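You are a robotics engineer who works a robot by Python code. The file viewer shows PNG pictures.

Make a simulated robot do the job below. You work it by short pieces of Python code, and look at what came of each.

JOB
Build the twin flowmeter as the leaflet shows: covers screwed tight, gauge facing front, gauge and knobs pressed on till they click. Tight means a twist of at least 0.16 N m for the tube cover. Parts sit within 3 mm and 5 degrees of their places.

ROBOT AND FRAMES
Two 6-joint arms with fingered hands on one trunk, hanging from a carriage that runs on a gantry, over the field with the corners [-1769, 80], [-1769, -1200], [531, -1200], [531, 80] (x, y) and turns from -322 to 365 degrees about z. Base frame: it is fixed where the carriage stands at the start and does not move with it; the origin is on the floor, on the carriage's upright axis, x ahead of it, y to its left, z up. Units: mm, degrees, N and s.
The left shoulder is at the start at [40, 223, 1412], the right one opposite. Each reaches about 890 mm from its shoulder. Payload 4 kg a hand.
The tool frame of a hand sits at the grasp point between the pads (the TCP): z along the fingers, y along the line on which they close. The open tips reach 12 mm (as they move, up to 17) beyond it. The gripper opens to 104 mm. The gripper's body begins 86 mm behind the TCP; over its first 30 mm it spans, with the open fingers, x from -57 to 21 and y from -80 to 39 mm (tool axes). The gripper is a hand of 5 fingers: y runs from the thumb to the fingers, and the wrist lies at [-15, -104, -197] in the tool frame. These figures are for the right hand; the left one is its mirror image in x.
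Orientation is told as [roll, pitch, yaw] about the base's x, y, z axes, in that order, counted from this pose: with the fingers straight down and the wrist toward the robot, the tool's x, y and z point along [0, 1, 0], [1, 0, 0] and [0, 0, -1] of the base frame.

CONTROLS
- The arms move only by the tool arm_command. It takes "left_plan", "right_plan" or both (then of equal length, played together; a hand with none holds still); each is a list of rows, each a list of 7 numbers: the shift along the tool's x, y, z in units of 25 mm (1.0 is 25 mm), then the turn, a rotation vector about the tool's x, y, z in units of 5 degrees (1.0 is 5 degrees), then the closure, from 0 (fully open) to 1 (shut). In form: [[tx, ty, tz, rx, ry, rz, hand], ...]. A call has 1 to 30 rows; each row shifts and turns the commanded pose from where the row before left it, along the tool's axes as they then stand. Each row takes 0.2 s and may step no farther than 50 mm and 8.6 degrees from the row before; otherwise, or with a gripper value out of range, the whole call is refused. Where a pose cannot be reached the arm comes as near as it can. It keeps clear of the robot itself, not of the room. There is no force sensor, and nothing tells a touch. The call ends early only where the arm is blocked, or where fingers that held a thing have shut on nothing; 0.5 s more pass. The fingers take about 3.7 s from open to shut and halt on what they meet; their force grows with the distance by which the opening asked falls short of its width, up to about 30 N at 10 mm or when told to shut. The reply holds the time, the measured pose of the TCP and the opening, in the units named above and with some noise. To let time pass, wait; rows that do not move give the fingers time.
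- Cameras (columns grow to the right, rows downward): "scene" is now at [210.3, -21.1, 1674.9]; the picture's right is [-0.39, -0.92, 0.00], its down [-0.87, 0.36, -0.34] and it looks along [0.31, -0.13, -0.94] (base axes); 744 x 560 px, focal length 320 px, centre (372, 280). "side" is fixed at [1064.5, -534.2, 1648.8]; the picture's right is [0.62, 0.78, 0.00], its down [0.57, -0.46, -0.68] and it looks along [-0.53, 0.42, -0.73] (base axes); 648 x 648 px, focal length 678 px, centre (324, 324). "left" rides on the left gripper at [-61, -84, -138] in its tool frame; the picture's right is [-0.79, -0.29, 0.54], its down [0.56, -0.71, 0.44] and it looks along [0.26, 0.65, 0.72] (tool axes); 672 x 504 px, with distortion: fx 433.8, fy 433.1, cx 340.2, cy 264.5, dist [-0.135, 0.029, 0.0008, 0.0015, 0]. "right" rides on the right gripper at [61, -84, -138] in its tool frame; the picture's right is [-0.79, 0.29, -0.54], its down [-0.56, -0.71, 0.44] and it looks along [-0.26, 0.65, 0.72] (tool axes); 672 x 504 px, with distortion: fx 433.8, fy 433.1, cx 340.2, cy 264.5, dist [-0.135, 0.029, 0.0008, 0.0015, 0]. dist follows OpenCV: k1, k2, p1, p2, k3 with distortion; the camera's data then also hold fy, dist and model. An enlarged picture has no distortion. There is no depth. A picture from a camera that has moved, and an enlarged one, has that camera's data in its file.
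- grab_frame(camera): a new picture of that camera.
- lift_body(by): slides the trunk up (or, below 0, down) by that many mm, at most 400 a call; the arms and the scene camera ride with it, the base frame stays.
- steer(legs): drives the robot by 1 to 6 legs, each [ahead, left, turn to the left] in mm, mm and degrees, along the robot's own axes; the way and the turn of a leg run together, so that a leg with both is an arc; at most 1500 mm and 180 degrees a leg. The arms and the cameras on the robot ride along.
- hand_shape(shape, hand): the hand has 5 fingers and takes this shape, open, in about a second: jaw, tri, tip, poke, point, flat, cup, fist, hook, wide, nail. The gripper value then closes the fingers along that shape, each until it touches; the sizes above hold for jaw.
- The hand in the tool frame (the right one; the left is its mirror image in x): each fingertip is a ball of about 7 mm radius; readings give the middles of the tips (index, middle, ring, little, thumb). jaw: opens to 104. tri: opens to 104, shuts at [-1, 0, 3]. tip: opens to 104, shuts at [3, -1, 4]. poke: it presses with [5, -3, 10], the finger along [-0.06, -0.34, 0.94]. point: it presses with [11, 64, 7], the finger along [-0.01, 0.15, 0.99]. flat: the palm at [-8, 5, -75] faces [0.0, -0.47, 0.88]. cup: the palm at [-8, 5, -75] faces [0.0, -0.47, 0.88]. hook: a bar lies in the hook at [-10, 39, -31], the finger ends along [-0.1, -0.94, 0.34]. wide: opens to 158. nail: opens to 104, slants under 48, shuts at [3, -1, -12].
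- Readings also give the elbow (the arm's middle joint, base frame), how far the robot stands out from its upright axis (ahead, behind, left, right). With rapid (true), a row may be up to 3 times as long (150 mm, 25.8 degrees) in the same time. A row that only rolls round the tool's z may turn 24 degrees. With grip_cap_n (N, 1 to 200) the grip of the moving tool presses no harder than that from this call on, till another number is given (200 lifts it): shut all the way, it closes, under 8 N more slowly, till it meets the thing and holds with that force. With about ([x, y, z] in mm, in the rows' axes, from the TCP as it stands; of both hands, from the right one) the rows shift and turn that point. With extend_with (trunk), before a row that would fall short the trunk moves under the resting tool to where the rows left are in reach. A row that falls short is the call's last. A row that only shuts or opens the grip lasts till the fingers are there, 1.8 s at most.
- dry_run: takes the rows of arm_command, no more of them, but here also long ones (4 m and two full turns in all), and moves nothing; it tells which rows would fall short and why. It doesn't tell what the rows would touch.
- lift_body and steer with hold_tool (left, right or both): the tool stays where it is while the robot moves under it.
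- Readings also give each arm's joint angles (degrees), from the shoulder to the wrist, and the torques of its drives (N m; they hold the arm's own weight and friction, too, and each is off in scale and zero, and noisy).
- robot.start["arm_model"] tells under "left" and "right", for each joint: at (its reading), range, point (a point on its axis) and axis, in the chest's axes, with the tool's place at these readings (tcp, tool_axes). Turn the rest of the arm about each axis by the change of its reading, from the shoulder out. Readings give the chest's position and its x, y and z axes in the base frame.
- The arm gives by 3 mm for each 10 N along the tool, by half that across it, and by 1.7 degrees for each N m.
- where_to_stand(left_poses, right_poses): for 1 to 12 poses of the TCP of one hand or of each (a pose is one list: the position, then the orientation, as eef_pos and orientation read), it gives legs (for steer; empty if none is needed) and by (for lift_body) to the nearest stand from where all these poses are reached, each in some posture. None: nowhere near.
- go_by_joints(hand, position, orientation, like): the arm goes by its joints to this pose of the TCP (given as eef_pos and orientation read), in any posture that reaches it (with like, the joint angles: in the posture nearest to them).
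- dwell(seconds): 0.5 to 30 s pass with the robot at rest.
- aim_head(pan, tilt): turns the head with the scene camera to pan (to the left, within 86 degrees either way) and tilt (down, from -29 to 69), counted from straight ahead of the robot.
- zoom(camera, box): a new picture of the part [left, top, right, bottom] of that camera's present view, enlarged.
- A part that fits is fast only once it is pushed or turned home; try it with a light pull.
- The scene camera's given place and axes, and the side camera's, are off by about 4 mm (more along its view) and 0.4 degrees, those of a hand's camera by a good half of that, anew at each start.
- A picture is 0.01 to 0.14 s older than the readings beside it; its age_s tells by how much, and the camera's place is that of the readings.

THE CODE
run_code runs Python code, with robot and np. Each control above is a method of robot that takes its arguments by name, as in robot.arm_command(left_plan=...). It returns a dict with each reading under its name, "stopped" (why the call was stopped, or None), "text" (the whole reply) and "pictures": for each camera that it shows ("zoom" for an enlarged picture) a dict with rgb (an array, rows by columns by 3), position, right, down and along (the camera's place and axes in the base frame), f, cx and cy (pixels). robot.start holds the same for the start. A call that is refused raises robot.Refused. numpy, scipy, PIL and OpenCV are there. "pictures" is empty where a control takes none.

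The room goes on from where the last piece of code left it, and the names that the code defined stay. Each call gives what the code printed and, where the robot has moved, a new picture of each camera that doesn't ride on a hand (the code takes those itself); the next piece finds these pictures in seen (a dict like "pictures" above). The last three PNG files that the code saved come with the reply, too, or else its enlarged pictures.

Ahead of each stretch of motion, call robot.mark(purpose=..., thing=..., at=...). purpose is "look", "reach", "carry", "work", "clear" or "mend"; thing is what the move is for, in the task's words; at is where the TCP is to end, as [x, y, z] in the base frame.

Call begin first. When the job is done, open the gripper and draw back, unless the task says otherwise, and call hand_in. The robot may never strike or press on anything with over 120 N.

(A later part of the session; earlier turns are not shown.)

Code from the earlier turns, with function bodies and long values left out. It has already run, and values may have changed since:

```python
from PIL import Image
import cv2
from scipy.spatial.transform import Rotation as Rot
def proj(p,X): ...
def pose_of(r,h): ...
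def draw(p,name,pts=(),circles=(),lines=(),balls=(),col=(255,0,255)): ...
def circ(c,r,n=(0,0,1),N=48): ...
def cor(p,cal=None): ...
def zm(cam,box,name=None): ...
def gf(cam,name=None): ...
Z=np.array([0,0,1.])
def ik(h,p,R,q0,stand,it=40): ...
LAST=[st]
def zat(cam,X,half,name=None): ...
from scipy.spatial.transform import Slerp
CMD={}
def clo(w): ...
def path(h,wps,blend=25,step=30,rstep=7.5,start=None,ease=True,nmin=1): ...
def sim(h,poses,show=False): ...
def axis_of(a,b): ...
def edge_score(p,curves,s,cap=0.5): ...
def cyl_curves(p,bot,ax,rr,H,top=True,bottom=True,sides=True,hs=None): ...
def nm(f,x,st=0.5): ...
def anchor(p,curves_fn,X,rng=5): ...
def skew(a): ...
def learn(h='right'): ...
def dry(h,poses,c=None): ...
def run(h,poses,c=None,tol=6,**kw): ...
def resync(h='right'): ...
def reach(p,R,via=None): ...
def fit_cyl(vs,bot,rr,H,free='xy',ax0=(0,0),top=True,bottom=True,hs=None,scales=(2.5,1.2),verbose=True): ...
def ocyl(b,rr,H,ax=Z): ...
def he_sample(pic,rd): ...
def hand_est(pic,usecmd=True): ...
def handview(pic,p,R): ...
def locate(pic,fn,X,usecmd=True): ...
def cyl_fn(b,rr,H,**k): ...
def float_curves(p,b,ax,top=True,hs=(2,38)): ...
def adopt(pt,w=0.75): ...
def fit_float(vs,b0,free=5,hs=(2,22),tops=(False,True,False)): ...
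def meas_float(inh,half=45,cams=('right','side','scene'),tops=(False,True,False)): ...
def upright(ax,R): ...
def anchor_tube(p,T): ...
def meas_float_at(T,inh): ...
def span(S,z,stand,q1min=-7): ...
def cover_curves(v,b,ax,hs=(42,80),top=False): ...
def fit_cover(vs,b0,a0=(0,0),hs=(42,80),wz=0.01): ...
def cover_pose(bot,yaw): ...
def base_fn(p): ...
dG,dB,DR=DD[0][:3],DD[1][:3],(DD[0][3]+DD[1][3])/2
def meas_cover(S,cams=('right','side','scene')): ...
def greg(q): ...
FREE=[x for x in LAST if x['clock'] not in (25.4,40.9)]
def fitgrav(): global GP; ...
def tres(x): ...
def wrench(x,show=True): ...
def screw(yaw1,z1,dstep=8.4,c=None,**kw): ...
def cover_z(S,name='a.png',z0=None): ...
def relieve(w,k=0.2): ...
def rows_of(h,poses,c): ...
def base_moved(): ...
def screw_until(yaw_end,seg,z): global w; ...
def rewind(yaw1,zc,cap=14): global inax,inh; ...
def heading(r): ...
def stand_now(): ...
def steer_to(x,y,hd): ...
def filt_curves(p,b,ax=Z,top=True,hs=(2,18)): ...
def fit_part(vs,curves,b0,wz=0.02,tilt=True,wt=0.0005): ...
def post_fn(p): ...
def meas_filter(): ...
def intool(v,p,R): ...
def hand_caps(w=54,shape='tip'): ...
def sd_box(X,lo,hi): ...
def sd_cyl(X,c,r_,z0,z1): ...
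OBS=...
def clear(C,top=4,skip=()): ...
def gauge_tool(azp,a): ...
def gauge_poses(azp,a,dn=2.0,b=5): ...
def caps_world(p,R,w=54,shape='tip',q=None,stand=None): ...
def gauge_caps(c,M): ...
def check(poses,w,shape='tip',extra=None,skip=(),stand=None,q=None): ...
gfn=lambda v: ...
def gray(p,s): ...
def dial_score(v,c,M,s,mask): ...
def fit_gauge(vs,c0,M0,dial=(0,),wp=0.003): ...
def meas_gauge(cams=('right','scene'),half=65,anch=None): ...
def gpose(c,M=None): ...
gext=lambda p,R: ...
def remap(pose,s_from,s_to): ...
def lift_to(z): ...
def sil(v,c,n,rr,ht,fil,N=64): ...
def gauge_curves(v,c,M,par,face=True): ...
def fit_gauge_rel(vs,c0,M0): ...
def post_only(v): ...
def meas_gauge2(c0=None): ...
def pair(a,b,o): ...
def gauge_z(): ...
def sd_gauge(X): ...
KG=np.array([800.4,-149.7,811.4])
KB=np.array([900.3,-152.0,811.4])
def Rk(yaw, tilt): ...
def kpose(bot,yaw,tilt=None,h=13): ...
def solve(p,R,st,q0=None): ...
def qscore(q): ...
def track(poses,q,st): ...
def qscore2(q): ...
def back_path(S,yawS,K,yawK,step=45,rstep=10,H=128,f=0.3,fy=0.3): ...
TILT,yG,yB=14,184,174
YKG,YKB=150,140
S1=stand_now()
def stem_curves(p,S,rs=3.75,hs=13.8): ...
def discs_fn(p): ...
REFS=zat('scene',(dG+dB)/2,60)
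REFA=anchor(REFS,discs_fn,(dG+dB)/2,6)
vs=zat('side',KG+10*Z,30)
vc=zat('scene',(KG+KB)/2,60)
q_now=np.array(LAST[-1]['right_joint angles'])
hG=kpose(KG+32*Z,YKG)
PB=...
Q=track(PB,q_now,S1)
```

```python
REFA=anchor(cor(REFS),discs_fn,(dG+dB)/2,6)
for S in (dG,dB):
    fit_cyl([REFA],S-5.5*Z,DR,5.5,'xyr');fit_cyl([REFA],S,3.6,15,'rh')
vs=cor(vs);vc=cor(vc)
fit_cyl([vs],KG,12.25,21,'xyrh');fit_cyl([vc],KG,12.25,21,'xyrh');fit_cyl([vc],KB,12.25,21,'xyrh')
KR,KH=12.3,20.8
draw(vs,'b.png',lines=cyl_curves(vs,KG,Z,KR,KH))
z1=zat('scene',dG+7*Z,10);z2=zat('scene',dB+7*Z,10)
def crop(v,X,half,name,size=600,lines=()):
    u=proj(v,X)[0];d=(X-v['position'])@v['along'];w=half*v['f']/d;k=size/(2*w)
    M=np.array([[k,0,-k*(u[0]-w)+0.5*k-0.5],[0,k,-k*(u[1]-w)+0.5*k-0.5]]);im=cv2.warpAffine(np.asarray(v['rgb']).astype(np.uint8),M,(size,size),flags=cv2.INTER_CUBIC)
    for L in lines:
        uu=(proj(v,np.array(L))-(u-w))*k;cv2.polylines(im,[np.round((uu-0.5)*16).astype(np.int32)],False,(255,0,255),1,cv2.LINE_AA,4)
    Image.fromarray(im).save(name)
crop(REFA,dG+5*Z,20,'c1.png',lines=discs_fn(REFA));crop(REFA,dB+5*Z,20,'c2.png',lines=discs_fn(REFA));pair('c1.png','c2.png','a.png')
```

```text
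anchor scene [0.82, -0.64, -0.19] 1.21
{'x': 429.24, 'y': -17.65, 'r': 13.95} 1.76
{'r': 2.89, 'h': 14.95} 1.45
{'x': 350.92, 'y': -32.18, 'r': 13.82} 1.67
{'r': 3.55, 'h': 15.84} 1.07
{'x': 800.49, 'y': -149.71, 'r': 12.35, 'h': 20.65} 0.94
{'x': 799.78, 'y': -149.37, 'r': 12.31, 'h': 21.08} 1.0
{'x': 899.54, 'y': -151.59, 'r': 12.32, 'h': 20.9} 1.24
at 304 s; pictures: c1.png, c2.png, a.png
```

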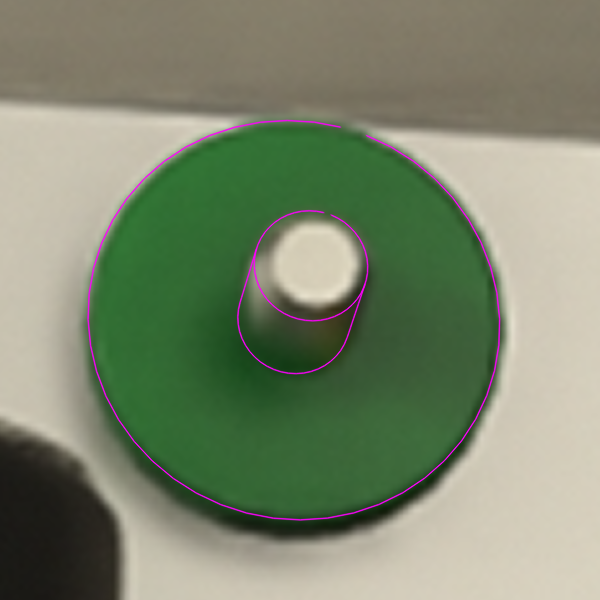

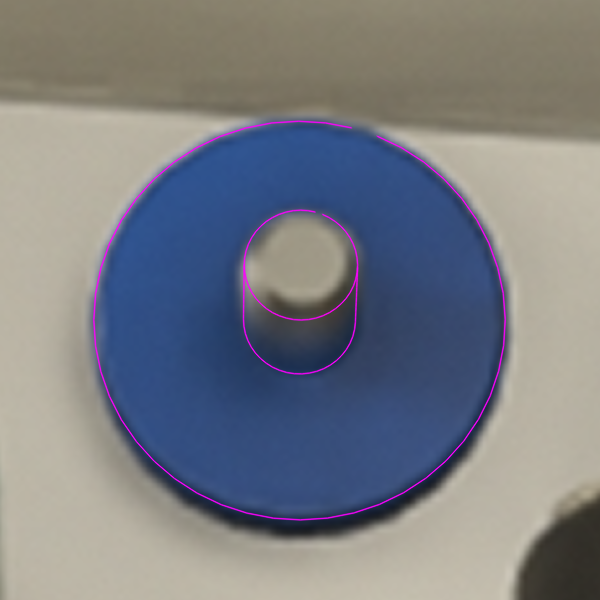

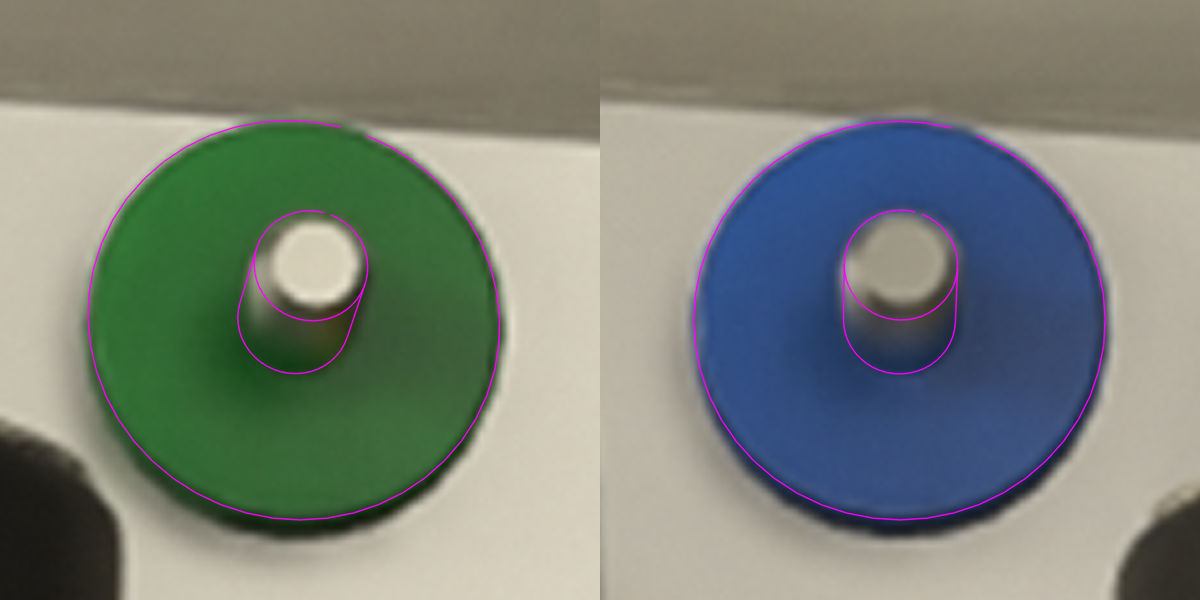

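```python
hG=kpose(KG+24*Z,YKG)
PB=path('right',[(hG[0]+[6,-6,28],Slerp([0,1],Rot.from_matrix([CMD['right'][1],hG[1]]))(0.95).as_matrix()),hG],20,30,6.5)
print(len(PB),sim('right',PB),check(PB,42))
robot.mark(purpose='reach',thing='green knob',at=[float(v) for v in kpose(KG,YKG)[0]])
r=run('right',PB,clo(40));learn();FREE.append(r)
pic=gf('right','a.png');pz=zat('right',KG+15*Z,50)
pt,Rt,va=locate(pz,lambda v:cyl_curves(v,KG,Z,KR,KH),KG+10*Z)
print('true tcp',pt,'cmd',CMD['right'][0],'meas',pose_of(r,'right')[0])
tips=np.array(r['right_fingertips'])
draw(va,'b.png',lines=cyl_curves(va,KG,Z,KR,KH),balls=[(pt+Rt@tips[i],7) for i in (0,4)])
vc=cor(zat('scene',KG+15*Z,60));draw(vc,'c.png',balls=[(pt+Rt@tips[i],7) for i in (0,4)])
```

```text
21 (np.float64(7.0), np.float64(20.8)) [(14.4, 'green', 'thumb', 20), (22.2, 'green', 'index', 19), (35.7, 'green', 'index', 18), (40.8, 'green', 'index', 17)]
t 308.6 stop None | pos [802.2, -147.4, 849.7] ori [13.7, -0.1, 150.0] w 37.5
  tips [[7.6, 26.2, 4.9], [-10.8, -3.8, -46.9], [-25.4, -8.1, -56.0], [-42.2, -9.3, -62.3], [-0.3, -27.3, 2.8]]
  q [-38.5, 37.5, 0.0, 73.0, 117.0, -34.5, -90.8] tau [-4.82, 9.06, 0.06, 2.36, 0.03, -0.15, 0.08] chest [521.3, -468.0, 1561.5] [523.7, -469.9, 127.6]
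  rows 21 margin [7.0, 20.8] err [ 1.2 -1.7 -1.5] [0.31, -0.06, -0.0]
  anchor right [-2.36, -0.28, 0.74] 0.19
true tcp [ 800.1 -147.8  851. ] cmd [ 801.6 -146.5  850.5] meas [ 802.2 -147.4  849.7]
at 309 s; pictures: scene, side, a.png, b.png, c.png
```

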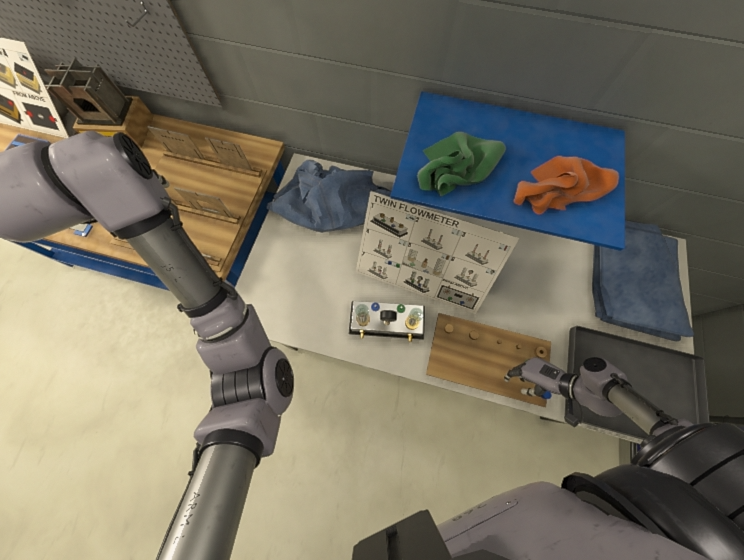

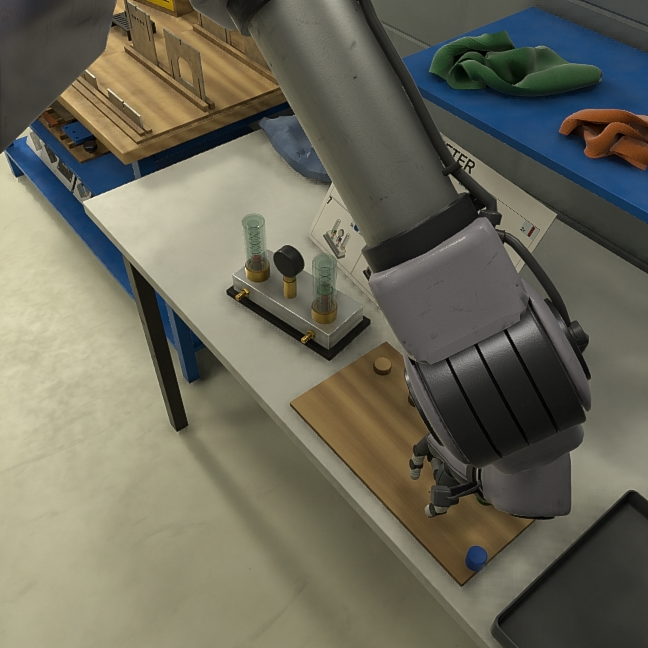

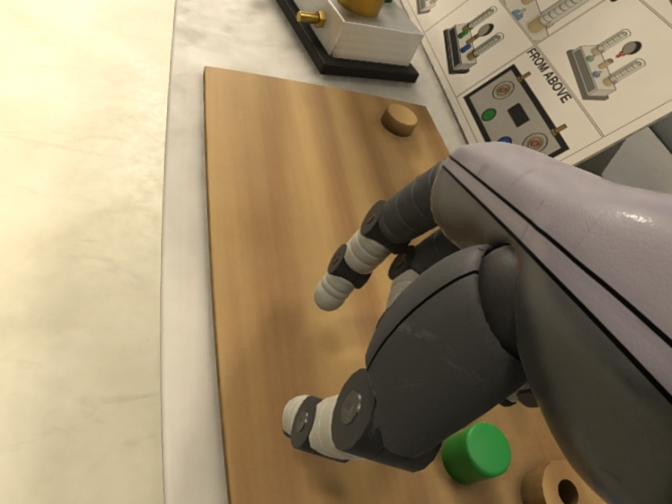

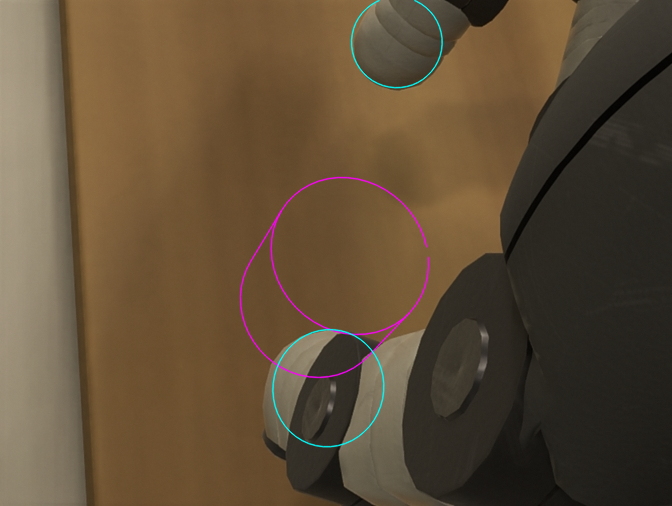

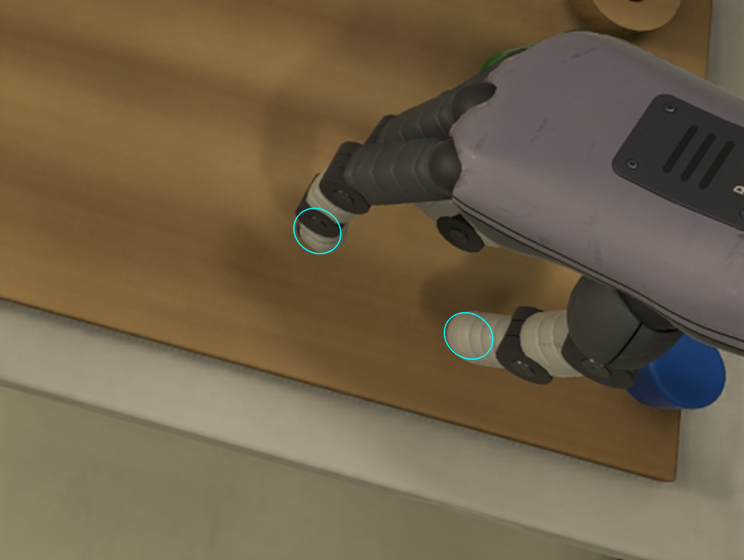

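```python
pic=gf('right');p,R=hand_est(pic);v=handview(pic,p,R)
print([n for n in ('ray','onz','unproj','plane','hit') if n in globals()])
pz=zm('right',[410,400,549,504]);vz=handview(pz,p,R)
im=np.asarray(pz['rgb']).astype(int);m=(im[...,1]>im[...,0]+25)&(im[...,1]>im[...,2]+20);ys,xs=np.nonzero(m);u=np.array([xs.mean(),ys.mean()])
d=vz['right']*(u[0]-vz['cx'])/vz['f']+vz['down']*(u[1]-vz['cy'])/vz['f']+vz['along'];X=vz['position']+d*(821.8-vz['position'][2])/d[2];print(X)
b,ax,r_,h_=fit_cyl([vz],np.r_[X[:2],811.4],KR,KH,'xy')
KG2=b.copy();fit_cyl([vz],KG2,KR,KH,'xyabrh')
draw(vz,'a.png',lines=cyl_curves(vz,KG2,Z,KR,KH));print('moved',KG2-KG,np.linalg.norm(KG2-KG))
vs=cor(zat('side',KB+10*Z,40));fit_cyl([vs],KB,KR,KH,'xy');draw(vs,'b.png',lines=cyl_curves(vs,KB,Z,KR,KH))
Q=track(PB,q_now,S1)
for (p_,R_),q in zip(PB,Q): print(p_,q,'thumb',p_+R_@[0,-27,3],'index',p_+R_@[8,26,5])
print(r['text'])
```

```text
['ray', 'onz']
[847.  -69.5 821.8]
{'x': 848.62, 'y': -74.29} 0.84
{'x': 848.59, 'y': -74.41, 'a': 0.24, 'b': 1.19, 'r': 12.28, 'h': 20.63} 0.86
moved [48.2 75.4  0. ] 89.51085069245296
{'x': 900.42, 'y': -151.94} 1.01
[ 975.8 -281.7 1037.5] [ -53.2   45.2    0.    98.8   47.6 -101.8   62.7] thumb [ 957.4 -288.9 1056. ] index [ 988.8 -282.4 1013. ]
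[ 966.3 -274.4 1028.6] [-53.9  45.    0.  101.3  45.1 -98.1  60.3] thumb [ 949.9 -283.6 1048.2] index [ 977.2 -273.2 1003.2]
[ 956.9 -267.1 1019.7] [-54.7  44.7   0.  103.5  42.6 -94.2  57.7] thumb [ 942.7 -278.2 1040.1] index [ 965.5 -264.1  993.6]
[ 947.4 -259.8 1010.8] [-55.5  44.3   0.  105.3  40.1 -90.   55. ] thumb [ 935.7 -272.6 1031.7] index [ 953.6 -255.1  984.2]
[ 937.9 -252.5 1001.9] [-56.2  43.9   0.  106.8  37.8 -85.5  52.2] thumb [ 928.8 -266.9 1023. ] index [ 941.6 -246.3  975.2]
[ 928.4 -245.2  993. ] [-57.   43.4   0.  107.8  35.6 -80.7  49.2] thumb [ 922.  -261.1 1014. ] index [ 929.5 -237.6  966.4]
[ 918.9 -237.9  984.1] [-57.7  42.9   0.  108.5  33.6 -75.6  46. ] thumb [ 915.3 -255.1 1004.8] index [ 917.3 -229.1  957.9]
[ 909.4 -230.5  975.2] [-58.3  42.3   0.  108.8  31.9 -70.2  42.6] thumb [ 908.6 -248.8  995.3] index [ 905.1 -220.8  949.7]
[ 899.9 -223.2  966.3] [-58.7  41.7   0.  108.7  30.6 -64.6  38.9] thumb [ 901.9 -242.4  985.5] index [ 893.  -212.7  941.7]
[ 890.5 -215.9  957.4] [-59.   41.    0.  108.2  29.8 -58.7  34.9] thumb [ 895.1 -235.7  975.4] index [ 880.8 -204.8  934. ]
[ 881.  -208.6  948.5] [-59.   40.3   0.  107.3  29.6 -52.8  30.2] thumb [ 888.3 -228.9  965.1] index [ 868.7 -197.1  926.5]
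[ 871.5 -201.3  939.6] [-58.8  39.6   0.  106.1  30.5 -46.8  24.8] thumb [ 881.4 -221.7  954.5] index [ 856.8 -189.7  919.3]
[ 862.  -194.   930.7] [-58.2  38.9   0.  104.5  32.6 -41.   18.4] thumb [ 874.4 -214.4  943.8] index [ 845.  -182.5  912.2]
[ 852.5 -186.7  921.8] [-57.3  38.3   0.  102.7  36.5 -35.5  10.4] thumb [ 867.1 -206.8  932.9] index [ 833.3 -175.5  905.3]
[ 843.  -179.4  912.9] [-56.   37.9   0.  100.7  42.9 -30.6   0.4] thumb [ 859.7 -199.   921.8] index [ 821.9 -168.8  898.6]
[ 833.5 -172.1  904. ] [-54.3  37.9   0.   98.4  52.7 -26.7 -12.5] thumb [ 852.  -190.9  910.5] index [ 810.7 -162.2  892. ]
[ 824.  -164.8  895.2] [-52.2  38.5   0.   95.6  66.9 -24.1 -29.1] thumb [ 844.1 -182.6  899.2] index [ 799.7 -155.9  885.5]
[ 816.3 -158.8  887.6] [-49.8  39.9   0.   91.8  85.9 -23.5 -49.9] thumb [ 837.7 -175.5  889.2] index [ 790.7 -151.1  880.4]
[ 810.1 -153.9  879.8] [-46.7  40.6   0.   86.2 104.2 -26.2 -70.4] thumb [ 832.4 -169.4  879.1] index [ 783.7 -147.4  874.7]
[ 803.1 -147.8  861.2] [-41.1  38.5   0.   78.  111.9 -31.5 -82.8] thumb [ 825.9 -162.5  859.2] index [ 776.3 -142.1  857.4]
[ 801.  -145.7  851.2] [-37.9  37.3   0.   72.5 116.3 -35.1 -90.2] thumb [ 824.  -159.8  848.3] index [ 774.  -140.4  848.3]
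clock: 308.6
left_eef_pos: [12.7, -107.8, 1376.5]
left_orientation: [-0.1, 0.0, 127.5]
left_gripper_width: 103.8
left_shape: jaw
left_fingertips: [[-11.8, 58.1, 2.3], [9.4, 59.2, 4.0], [30.4, 59.0, 0.2], [55.7, 54.8, -18.0], [-0.7, -59.6, 1.6]]
left_joint angles: [43.6, -16.1, 0.0, 101.2, -16.7, -107.4, -3.2]
left_joint torques: [17.92, -2.79, 1.63, 5.57, -0.44, 0.76, 0.38]
left_elbow: [244.7, -316.2, 1340.5]
right_eef_pos: [802.2, -147.4, 849.7]
right_orientation: [13.7, -0.1, 150.0]
right_gripper_width: 37.5
right_shape: tip
right_fingertips: [[7.6, 26.2, 4.9], [-10.8, -3.8, -46.9], [-25.4, -8.1, -56.0], [-42.2, -9.3, -62.3], [-0.3, -27.3, 2.8]]
right_joint angles: [-38.5, 37.5, 0.0, 73.0, 117.0, -34.5, -90.8]
right_joint torques: [-4.82, 9.06, 0.06, 2.36, 0.03, -0.15, 0.08]
right_elbow: [929.8, -287.8, 1325.8]
right joints allow a turn about the tool's z of: [20.0, -120.0]
trunk travel left (down, up): [-733.0, 67.0]
robot x, y, heading: [523.7, -469.9, 127.6]
stands out: [671.0, 187.0, 292.0, 567.0]
chest position: [521.3, -468.0, 1561.5]
chest axes: [[-0.6095, 0.7928, -0.0001], [-0.7928, -0.6095, 0.0], [0.0, 0.0001, 1.0]]
head pan, tilt: [-22.7, 70.1]
at 309 s; pictures: a.png, b.png
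```

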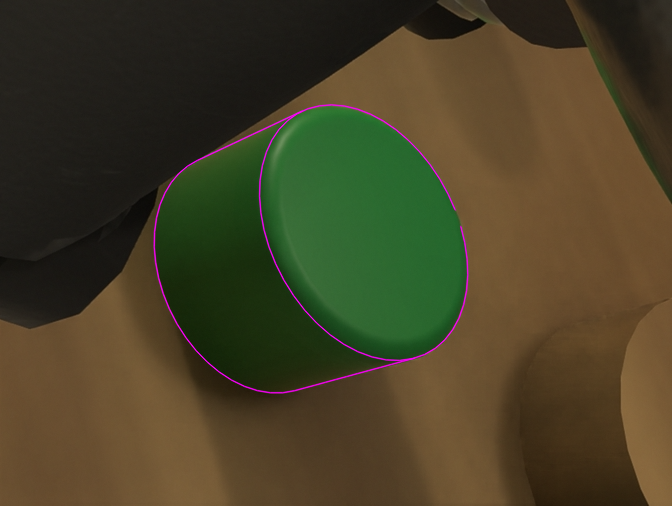

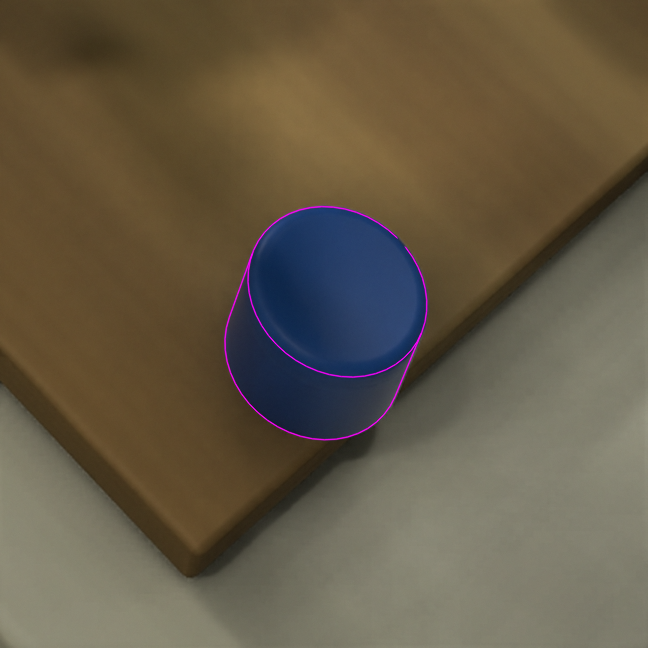

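```python
def jpath(wps,blend=20,step=30,rstep=6.5,jstep=7.0,start=None,q=None,slow=None):
    """path timed by tool step, tool turn and joint step; slow(p)->largest step there"""
    st=(start or CMD['right'])[:2];q=np.array(LAST[-1]['right_joint angles']) if q is None else q
    D=[tuple(st)]+path('right',wps,blend,2.0,0.6,start=st,ease=False)
    Q=track(D,q,stand_now());assert Q is not None
    P=np.array([d[0] for d in D]);RR=Rot.from_matrix(np.array([d[1] for d in D]))
    stp=np.array([min(step,slow(p)) if slow else step for p in P[1:]])
    c=np.maximum.reduce([np.linalg.norm(np.diff(P,axis=0),axis=1)/stp,np.degrees((RR[:-1].inv()*RR[1:]).magnitude())/rstep,np.abs(np.diff(Q,axis=0)).max(1)/jstep])+1e-9
    S=np.r_[0,np.cumsum(c)];n=max(int(np.ceil(S[-1])),2)
    while True:
        w=np.ones(n);w[0]=0.5;w[-1]=0.35
        if n>3:w[-2]=0.7
        if w.sum()>=S[-1]:break
        n+=1
    s=np.minimum(np.cumsum(w)/w.sum()*S[-1],S[-1])
    return list(zip(np.stack([np.interp(s,S,P[:,k]) for k in range(3)],1),Slerp(S,RR)(s).as_matrix()))
def sd_upcyl(X,b,r_,H):
    X=np.atleast_2d(X);a=np.linalg.norm(X[:,:2]-b[:2],axis=1)-r_;c=np.abs(X[:,2]-b[2]-H/2)-H/2
    return np.hypot(np.maximum(a,0),np.maximum(c,0))+np.minimum(np.maximum(a,c),0)
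OBS['green']=lambda X:sd_upcyl(X,KG2,KR,KH)
q_now=np.array(LAST[-1]['right_joint angles'])
for yk in (140,150,160,170):
    p,R=kpose(KG2,yk);q,ok=ik('right',p,R,q_now,S1);print(yk,q,ok,clear(caps_world(p,R,38,'tip',q,S1),4))
YKG=158
hG=kpose(KG2+22*Z,YKG)
PB=jpath([((CMD['right'][0]+hG[0])/2+10*Z,Rk(154,TILT)),hG],40,18)
print(len(PB),sim('right',PB),check(PB,38),dry('right',PB+[kpose(KG2,YKG)]))
A=track(back_path(dG,yG,KG2,YKG,fy=0.1)[::-1],q_now,S1);print(A)
```

```text
140 [ -18.5   38.2    0.    38.6  126.6  -48.1 -101.5] True [(5.5, 'board', 'thumb'), (6.4, 'green', 'thumb'), (14.5, 'table', 'thumb'), (19.1, 'holder', 'ring')]
150 [ -11.5   37.8    0.    30.   119.1  -56.6 -108.1] True [(5.5, 'board', 'thumb'), (6.4, 'green', 'thumb'), (14.5, 'table', 'thumb'), (20.6, 'holder', 'middle')]
160 [   0.9   36.9    0.    12.9  109.8  -65.8 -119.8] False [(5.5, 'board', 'thumb'), (6.4, 'green', 'thumb'), (14.5, 'table', 'thumb'), (21.3, 'holder', 'ring')]
170 [  -4.1   36.9    0.    25.   104.3  -67.4 -117.1] False [(5.5, 'board', 'thumb'), (6.4, 'green', 'thumb'), (14.5, 'table', 'thumb'), (18.8, 'holder', 'thumb')]
7 (np.float64(28.9), np.float64(6.8)) [(12.3, 'green', 'thumb', 6), (12.5, 'green', 'thumb', 5), (14.5, 'green', 'thumb', 4), (22.5, 'green', 'thumb', 3)] every row is in reach
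right fingertips at the last pose, as now bent (base frame): [[822.0, -68.0, 825.0], [861.0, -52.0, 871.0], [870.0, -36.0, 875.0], [880.0, -22.0, 878.0], [875.0, -81.0, 825.0]]
None
at 309 s; pictures: scene, side
```

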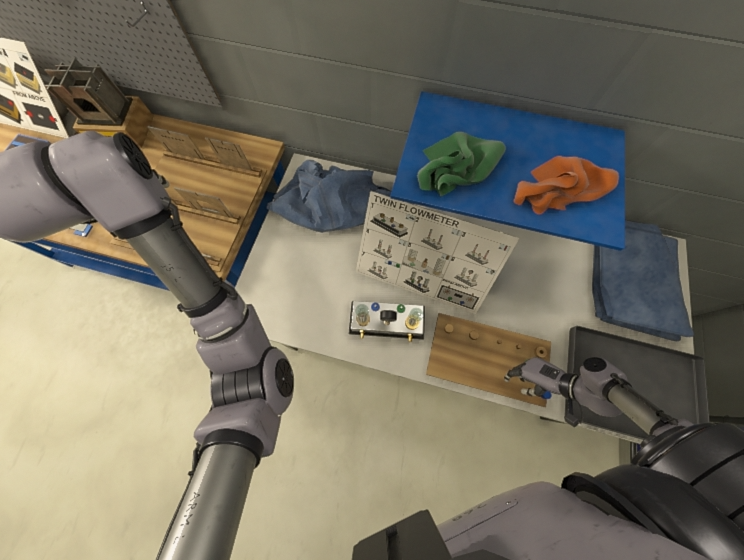

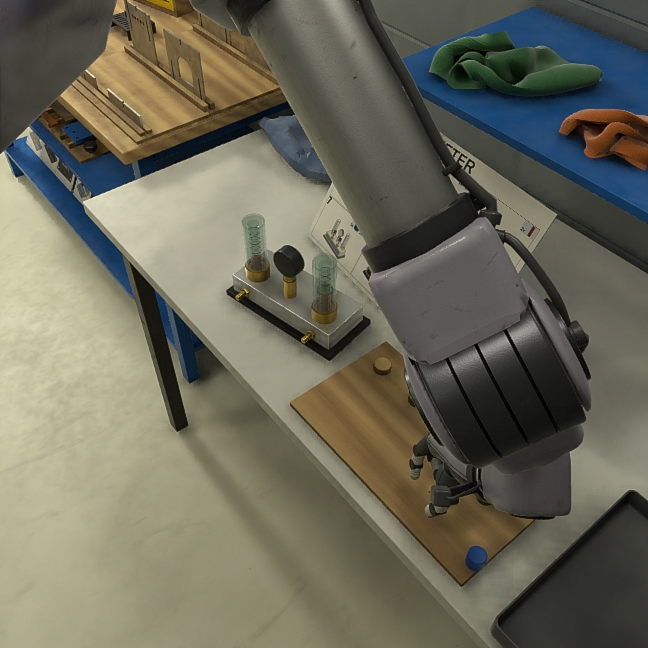

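```python
YKG=142
hG=kpose(KG2+22*Z,YKG)
PB=jpath([((CMD['right'][0]*0.35+hG[0]*0.65)+12*Z,Rk(145,TILT)),hG],25,16,jstep=5)
print(len(PB),sim('right',PB),check(PB,38))
robot.mark(purpose='mend',thing='green knob',at=[float(v) for v in kpose(KG2,YKG)[0]])
r=run('right',PB);learn();FREE.append(r)
pz=zat('right',KG2+15*Z,50)
pt,Rt,va=locate(pz,lambda v:cyl_curves(v,KG2,Z,KR,KH),KG2+10*Z)
print('true tcp',pt,'cmd',CMD['right'][0],'meas',pose_of(r,'right')[0])
tips=np.array(r['right_fingertips'])
draw(va,'b.png',lines=cyl_curves(va,KG2,Z,KR,KH),balls=[(pt+Rt@tips[i],7) for i in (0,4)])
```

```text
8 (np.float64(28.5), np.float64(4.7)) [(12.3, 'green', 'thumb', 7), (13.4, 'green', 'thumb', 6), (16.7, 'green', 'thumb', 5), (23.9, 'green', 'thumb', 4)]
t 310.7 stop None | pos [850.4, -70.0, 851.6] ori [13.8, -0.2, 142.2] w 37.5
  tips [[7.6, 26.2, 4.9], [-10.8, -3.8, -46.9], [-25.4, -8.1, -56.0], [-42.2, -9.3, -62.3], [-0.3, -27.3, 2.8]]
  q [-26.9, 41.6, 0.0, 52.5, 127.2, -43.7, -95.7] tau [-2.79, 12.5, -0.2, 1.53, 0.0, -0.21, 0.08] chest [521.3, -468.0, 1561.5] [523.7, -469.9, 127.6]
  rows 8 margin [28.5, 4.7] err [0.6 0.4 2.4] [0.28, 0.03, 0.2]
  anchor right [-0.43, -1.07, -0.28] 0.81
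true tcp [850.  -71.2 850.4] cmd [849.9 -70.2 850.1] meas [850.4 -70.  851.6]
at 311 s; pictures: scene, side, b.png
```

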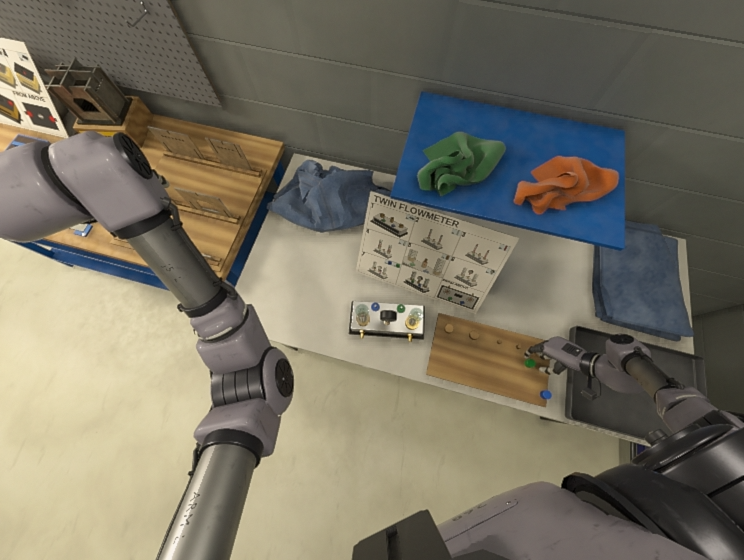

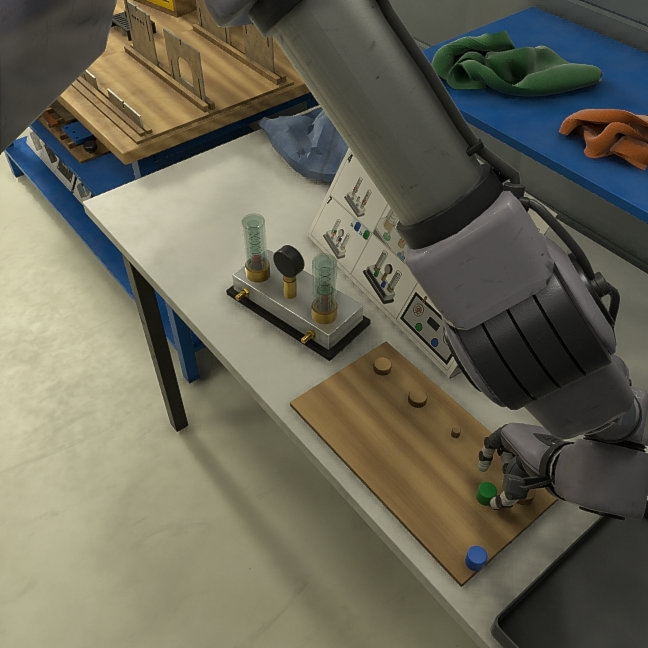

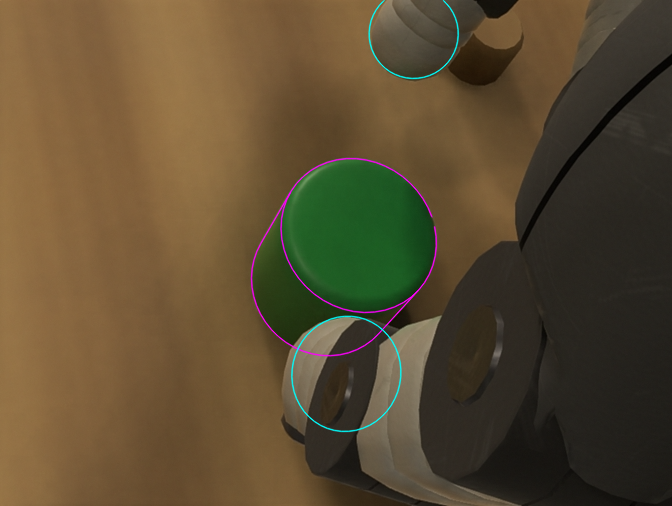

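```python
kfn=lambda v:cyl_curves(v,KG2,Z,KR,KH)
vs=anchor(cor(zat('side',KG2+20*Z,50)),kfn,KG2+10*Z,3);vc=anchor(cor(zat('scene',KG2+20*Z,50)),kfn,KG2+10*Z,3)
bl=[(pt+Rt@tips[i],7) for i in (0,4)]
draw(vs,'a.png',lines=kfn(vs),balls=bl);draw(vc,'b.png',lines=kfn(vc),balls=bl)
```

```text
anchor side [1.25, -0.67, -0.7] 0.88
  anchor scene [2.0, -1.64, 0.53] 0.95
at 311 s; pictures: a.png, b.png
```

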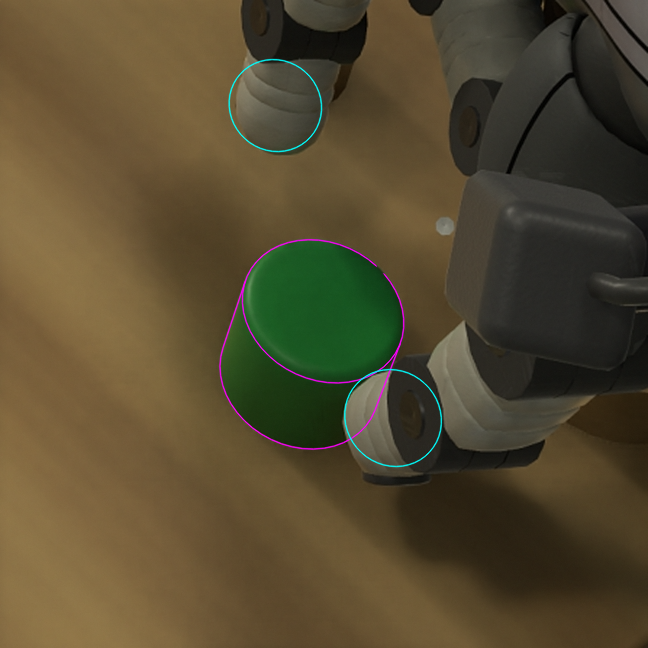

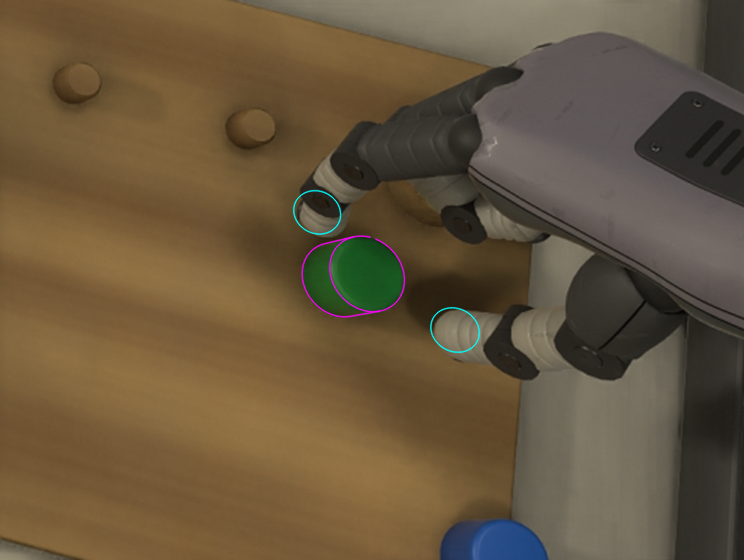

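```python
adopt(pt+[0.4,0,0]);OFFK=np.array([3.3,-0.9,3.8])
g=kpose(KG2,YKG,h=12.5)
robot.mark(purpose='reach',thing='green knob',at=[float(v) for v in g[0]])
P=jpath([g],step=9,jstep=4.5);print(len(P))
r=run('right',P+[g,g],[CMD['right'][2]]*len(P)+[1,1],grip_cap_n=20)
wrench(r)
def knob_in_hand(b0,name='b.png',extra_views=()):
    pz=zat('right',b0+10*Z,35);p,R=hand_est(pz);v=handview(pz,p,R)
    b,ax=fit_part([v],lambda v,b,ax:cyl_curves(v,b,ax,KR,KH),b0,wz=0.05)
    tips=np.array(LAST[-1]['right_fingertips'])
    draw(v,name,lines=cyl_curves(v,b,ax,KR,KH),balls=[(p+R@tips[i],7) for i in (0,4)])
    bt,at=R.T@(b-p),R.T@ax;print('in tool: bottom',np.round(bt,2).tolist(),'axis',np.round(at,3).tolist())
    for i in (0,4):
        d=tips[i]-bt;h=d@at;print('  tip',i,'height',round(h,1),'radial',np.round(d-h*at,1).tolist(),round(np.linalg.norm(d-h*at),2))
    return bt,at,v
bt,at,v=knob_in_hand(KG2)
vs=cor(zat('side',KG2+20*Z,50,'a.png'));vc=cor(zat('scene',KG2+20*Z,50,'c.png'))
```

```text
5
t 313.5 stop None | pos [849.8, -69.9, 826.1] ori [13.8, -0.1, 142.2] w 17.9
  tips [[7.5, 13.0, 4.0], [-9.9, -3.9, -53.4], [-25.2, -7.4, -61.5], [-41.7, -9.4, -67.3], [-3.0, -19.2, 2.7]]
  q [-17.6, 38.3, 0.0, 37.7, 125.3, -49.7, -102.6] tau [-1.09, 13.01, -0.11, 0.82, 0.07, -0.38, 0.02] chest [521.3, -468.0, 1561.5] [523.7, -469.9, 127.6]
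  rows 7 margin [34.8, 4.4] err [-0.7  0.6 -0.7] [0.22, -0.04, 0.2]
  force [ 0.1 -0.1 -0.3] moment [0.02, -0.01, 0.02] sd Fz,Mz 1.1 0.09 tau res [-0.33, -0.05, 0.12, -0.04, 0.04, -0.04]
part bottom [851.21, -72.69, 811.52] tilt [3.2, -1.8] 0.69
in tool: bottom [-1.77, -2.2, 15.05] axis [0.23, -0.062, -0.971]
  tip 0 height 11.9 radial [6.5, 15.9, 0.5] 17.23
  tip 4 height 12.8 radial [-4.2, -16.2, 0.0] 16.74
at 314 s; pictures: scene, side, b.png, a.png, c.png
```

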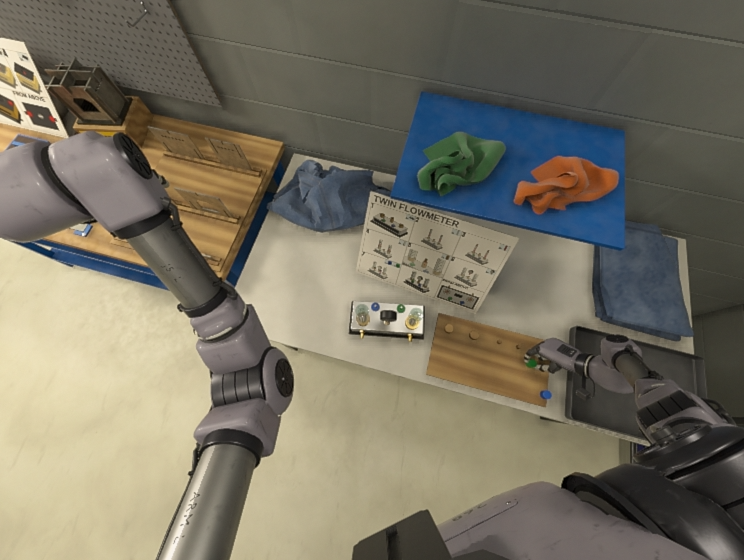

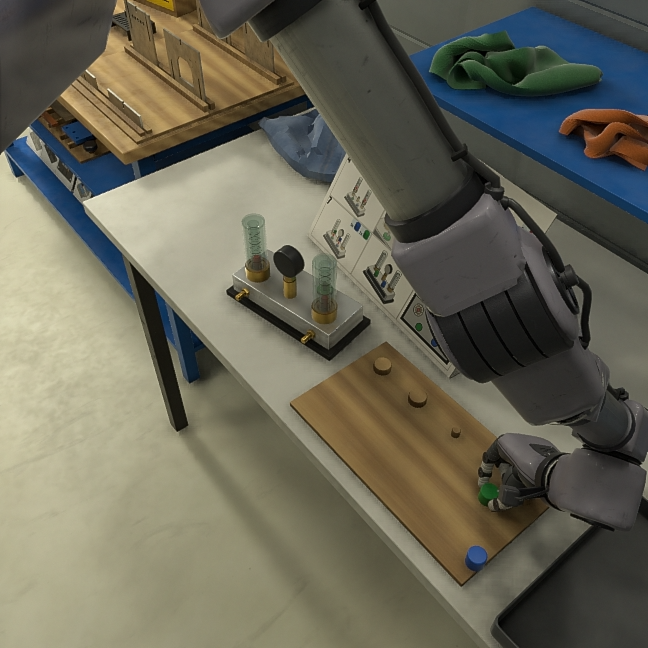

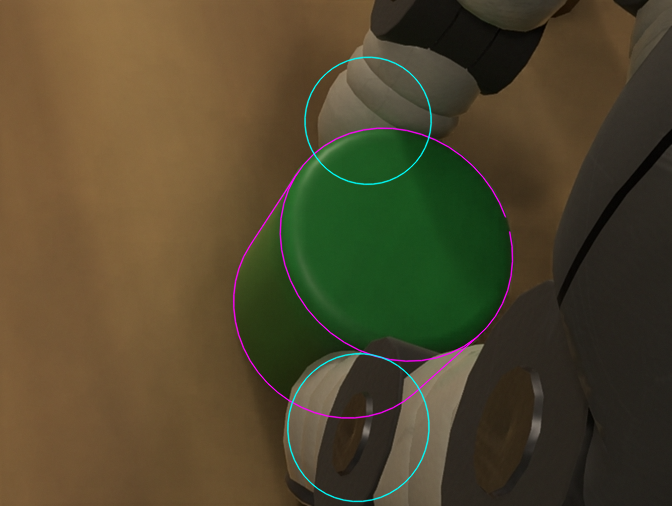

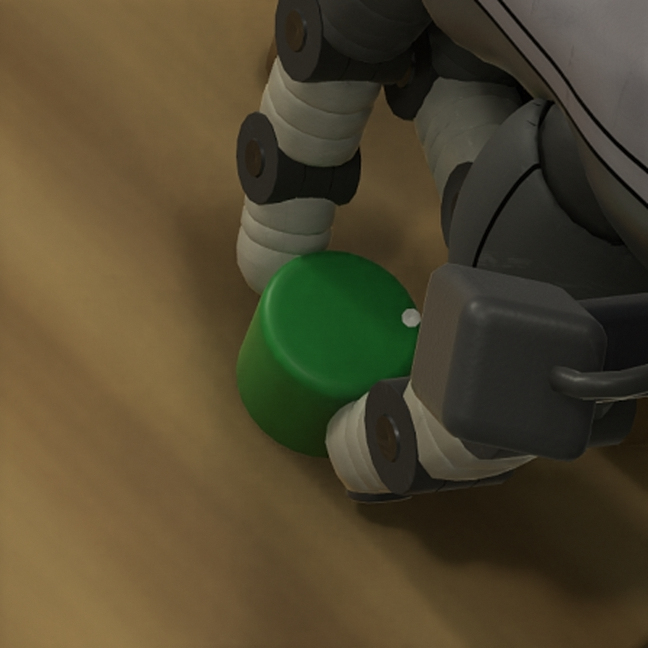

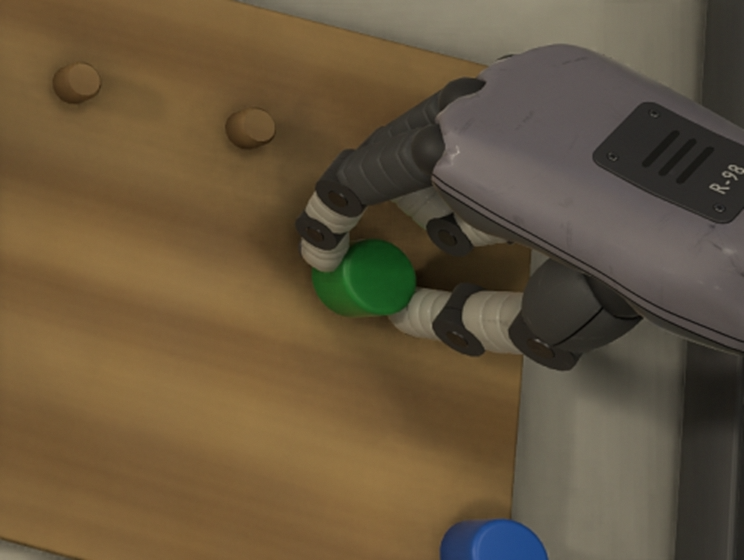

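```python
kc=lambda v,b,ax:cyl_curves(v,b,ax,KR,KH)
def kcurves(v,b,ax,f=1.3):
    """outline of the knob with its rounded top edge"""
    d=v['position']-(b+KH*ax);d/=np.linalg.norm(d);e1=np.cross(ax,d);e1/=np.linalg.norm(e1);e0=np.cross(e1,ax)
    cs=cyl_curves(v,b,ax,KR,KH-f,top=False)
    t=np.linspace(np.pi/2,1.5*np.pi,30);rad=np.outer(np.cos(t),e0)+np.outer(np.sin(t),e1)
    ph=np.arctan2(-(rad@d),ax@d);n=rad*np.cos(ph)[:,None]+np.outer(np.sin(ph),ax)
    return cs+[b+(KH-f)*ax+(KR-f)*rad+f*n]
def fit_free(vs,b0,a0=(0,0)):
    """common tilt, each view with its own shift"""
    bs=[fit_cyl([v],b0,KR,KH,'xy',ax0=a0,verbose=False)[0] for v in vs]
    x=np.r_[a0,np.concatenate([b[:2] for b in bs])]
    for s in (2.0,1.2,1.2): x,f=nm(lambda x:-sum(edge_score(v,kcurves(v,np.r_[x[2+2*i:4+2*i],b0[2]],axis_of(*x[:2])),s) for i,v in enumerate(vs)),x,0.4)
    print('tilt',np.round(x[:2],1),'bottoms',np.round(x[2:],1),round(-f/len(vs),2));return x
x=fit_free([v,vs,vc],np.array([851.2,-72.7,811.6]),(2,-1))
p,R=hand_est(v['raw'] if False else gf('right'))
for i,(w,n) in enumerate(zip((v,vs,vc),'abc')):
    b=np.r_[x[2+2*i:4+2*i],811.6];crop(w,b+10*Z,25,n+'.png',lines=kcurves(w,b,axis_of(*x[:2])))
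at=R.T@axis_of(*x[:2]);print(at)
KIN=(bt,at)
def npose(bot,yaw):
    R=Rk(yaw,TILT);R=upright(R@KIN[1],R);return np.array(bot)-R@KIN[0],R
```

```text
tilt [0.7 1.1] bottoms [851.5 -72.9 849.8 -72.5 850.3 -72.9] 0.82
[ 0.2  0.  -1. ]
at 314 s; pictures: a.png, b.png, c.png
```

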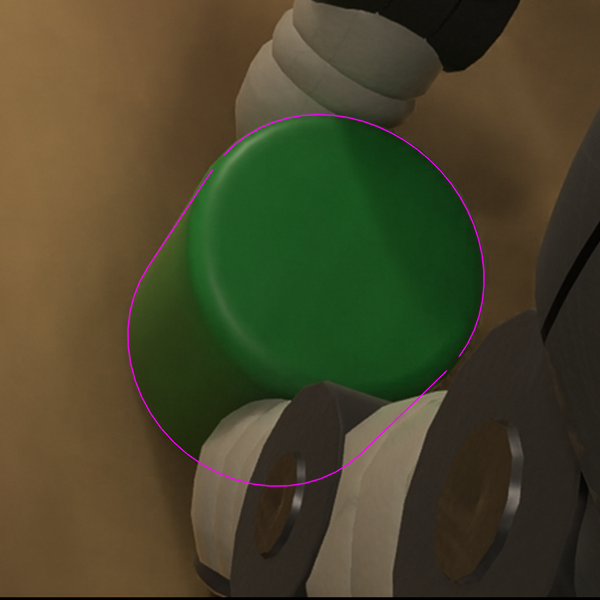

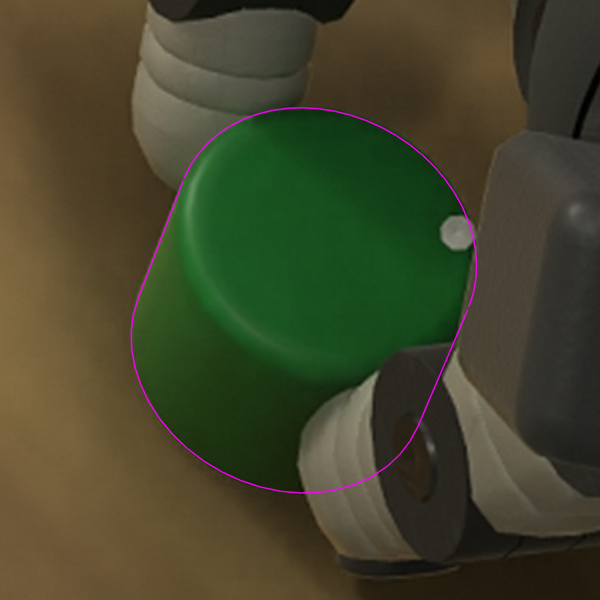

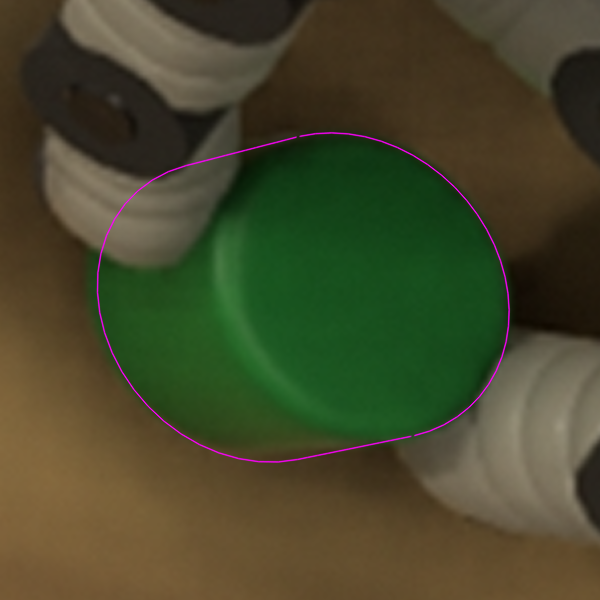

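```python
from scipy.optimize import least_squares
from scipy.spatial import ConvexHull
def cmask(v,X,col,half=22):
    im=cv2.GaussianBlur(np.asarray(v['rgb']).astype(np.float32),(0,0),1.0);s=im.sum(2)+12
    c=(im[...,1]-im[...,0])/s if col=='g' else (im[...,2]-im[...,0])/s
    return c
def contour(v,X,col,thr):
    m=(cmask(v,X,col)>thr).astype(np.uint8);m=cv2.morphologyEx(m,cv2.MORPH_OPEN,np.ones((3,3),np.uint8))
    n,lab=cv2.connectedComponents(m);u=proj(v,X)[0].astype(int);m=(lab==lab[u[1],u[0]]).astype(np.uint8)
    c=max(cv2.findContours(m,cv2.RETR_EXTERNAL,cv2.CHAIN_APPROX_NONE)[0],key=len)[:,0,:]+0.5;return c[::3]
def khull(v,b,ax,kr=None,kh=None,f=1.3):
    kr=kr or KR;kh=kh or KH
    P=np.vstack([circ(b,kr,ax,60)]+[circ(b+(kh-f+f*np.sin(a))*ax,kr-f+f*np.cos(a),ax,60) for a in np.linspace(0,np.pi/2,5)])
    return ConvexHull(proj(v,P)).equations
def kres(v,c,b,ax,**k):
    E=khull(v,b,ax,**k);return ((c@E[:,:2].T+E[:,2]).max(1)+0.5)*((b+10*ax-v['position'])@v['along'])/v['f']
def kfit(vs,b0,col='g',thr=0.0,dims=False):
    cs=[contour(w,b0+15*Z,col,thr) for w in vs];x=np.r_[0,0,KR,KH,np.tile(b0[:2],len(vs))]
    def res(x): return np.concatenate([kres(w,c,np.r_[x[4+2*i:6+2*i],b0[2]],axis_of(*x[:2]),kr=x[2],kh=x[3]) for i,(w,c) in enumerate(zip(vs,cs))]+[np.repeat([(x[2]-KR)*(0.01 if dims else .3),(x[3]-KH)*(0.01 if dims else .3)],100)])
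    for fs in (0.6,0.25,0.1): x=least_squares(res,x,loss='cauchy',f_scale=fs,diff_step=None,x_scale=1).x
    print('tilt',np.round(x[:2],2).tolist(),'r,h',np.round(x[2:4],2).tolist(),'bottoms',np.round(x[4:],2).tolist(),'inliers',round((np.abs(res(x)[:-200])<0.2).mean(),2));return x,cs
x,cs=kfit([va],KG2,dims=False)
x,cs=kfit([v,vs,vc],np.array([851.2,-72.7,811.6]),dims=True)
for w in (v,vs,vc): kfit([w],np.array([851.2,-72.7,811.6]))
for i,(w,n) in enumerate(zip((v,vs,vc),'abc')):
    b=np.r_[x[4+2*i:6+2*i],811.6];w2=dict(w);im=np.array(w['rgb']).copy();im[cs[i][:,1].astype(int),cs[i][:,0].astype(int)]=[255,255,0];w2['rgb']=im;crop(w2,b+10*Z,25,n+'.png',lines=kcurves(w,b,axis_of(*x[:2])))
```

```text
tilt [-1.87, 1.54] r,h [12.43, 20.82] bottoms [848.54, -74.23] inliers 0.74
tilt [3.55, -3.78] r,h [12.37, 22.81] bottoms [851.34, -72.49, 849.33, -72.02, 849.12, -72.06] inliers 0.57
tilt [-0.39, 0.67] r,h [12.43, 20.82] bottoms [851.64, -72.72] inliers 0.63
tilt [-3.27, 5.08] r,h [12.38, 20.83] bottoms [850.28, -73.01] inliers 0.43
tilt [13.32, -0.07] r,h [12.35, 20.82] bottoms [848.02, -72.38] inliers 0.46
at 314 s; pictures: a.png, b.png, c.png
```

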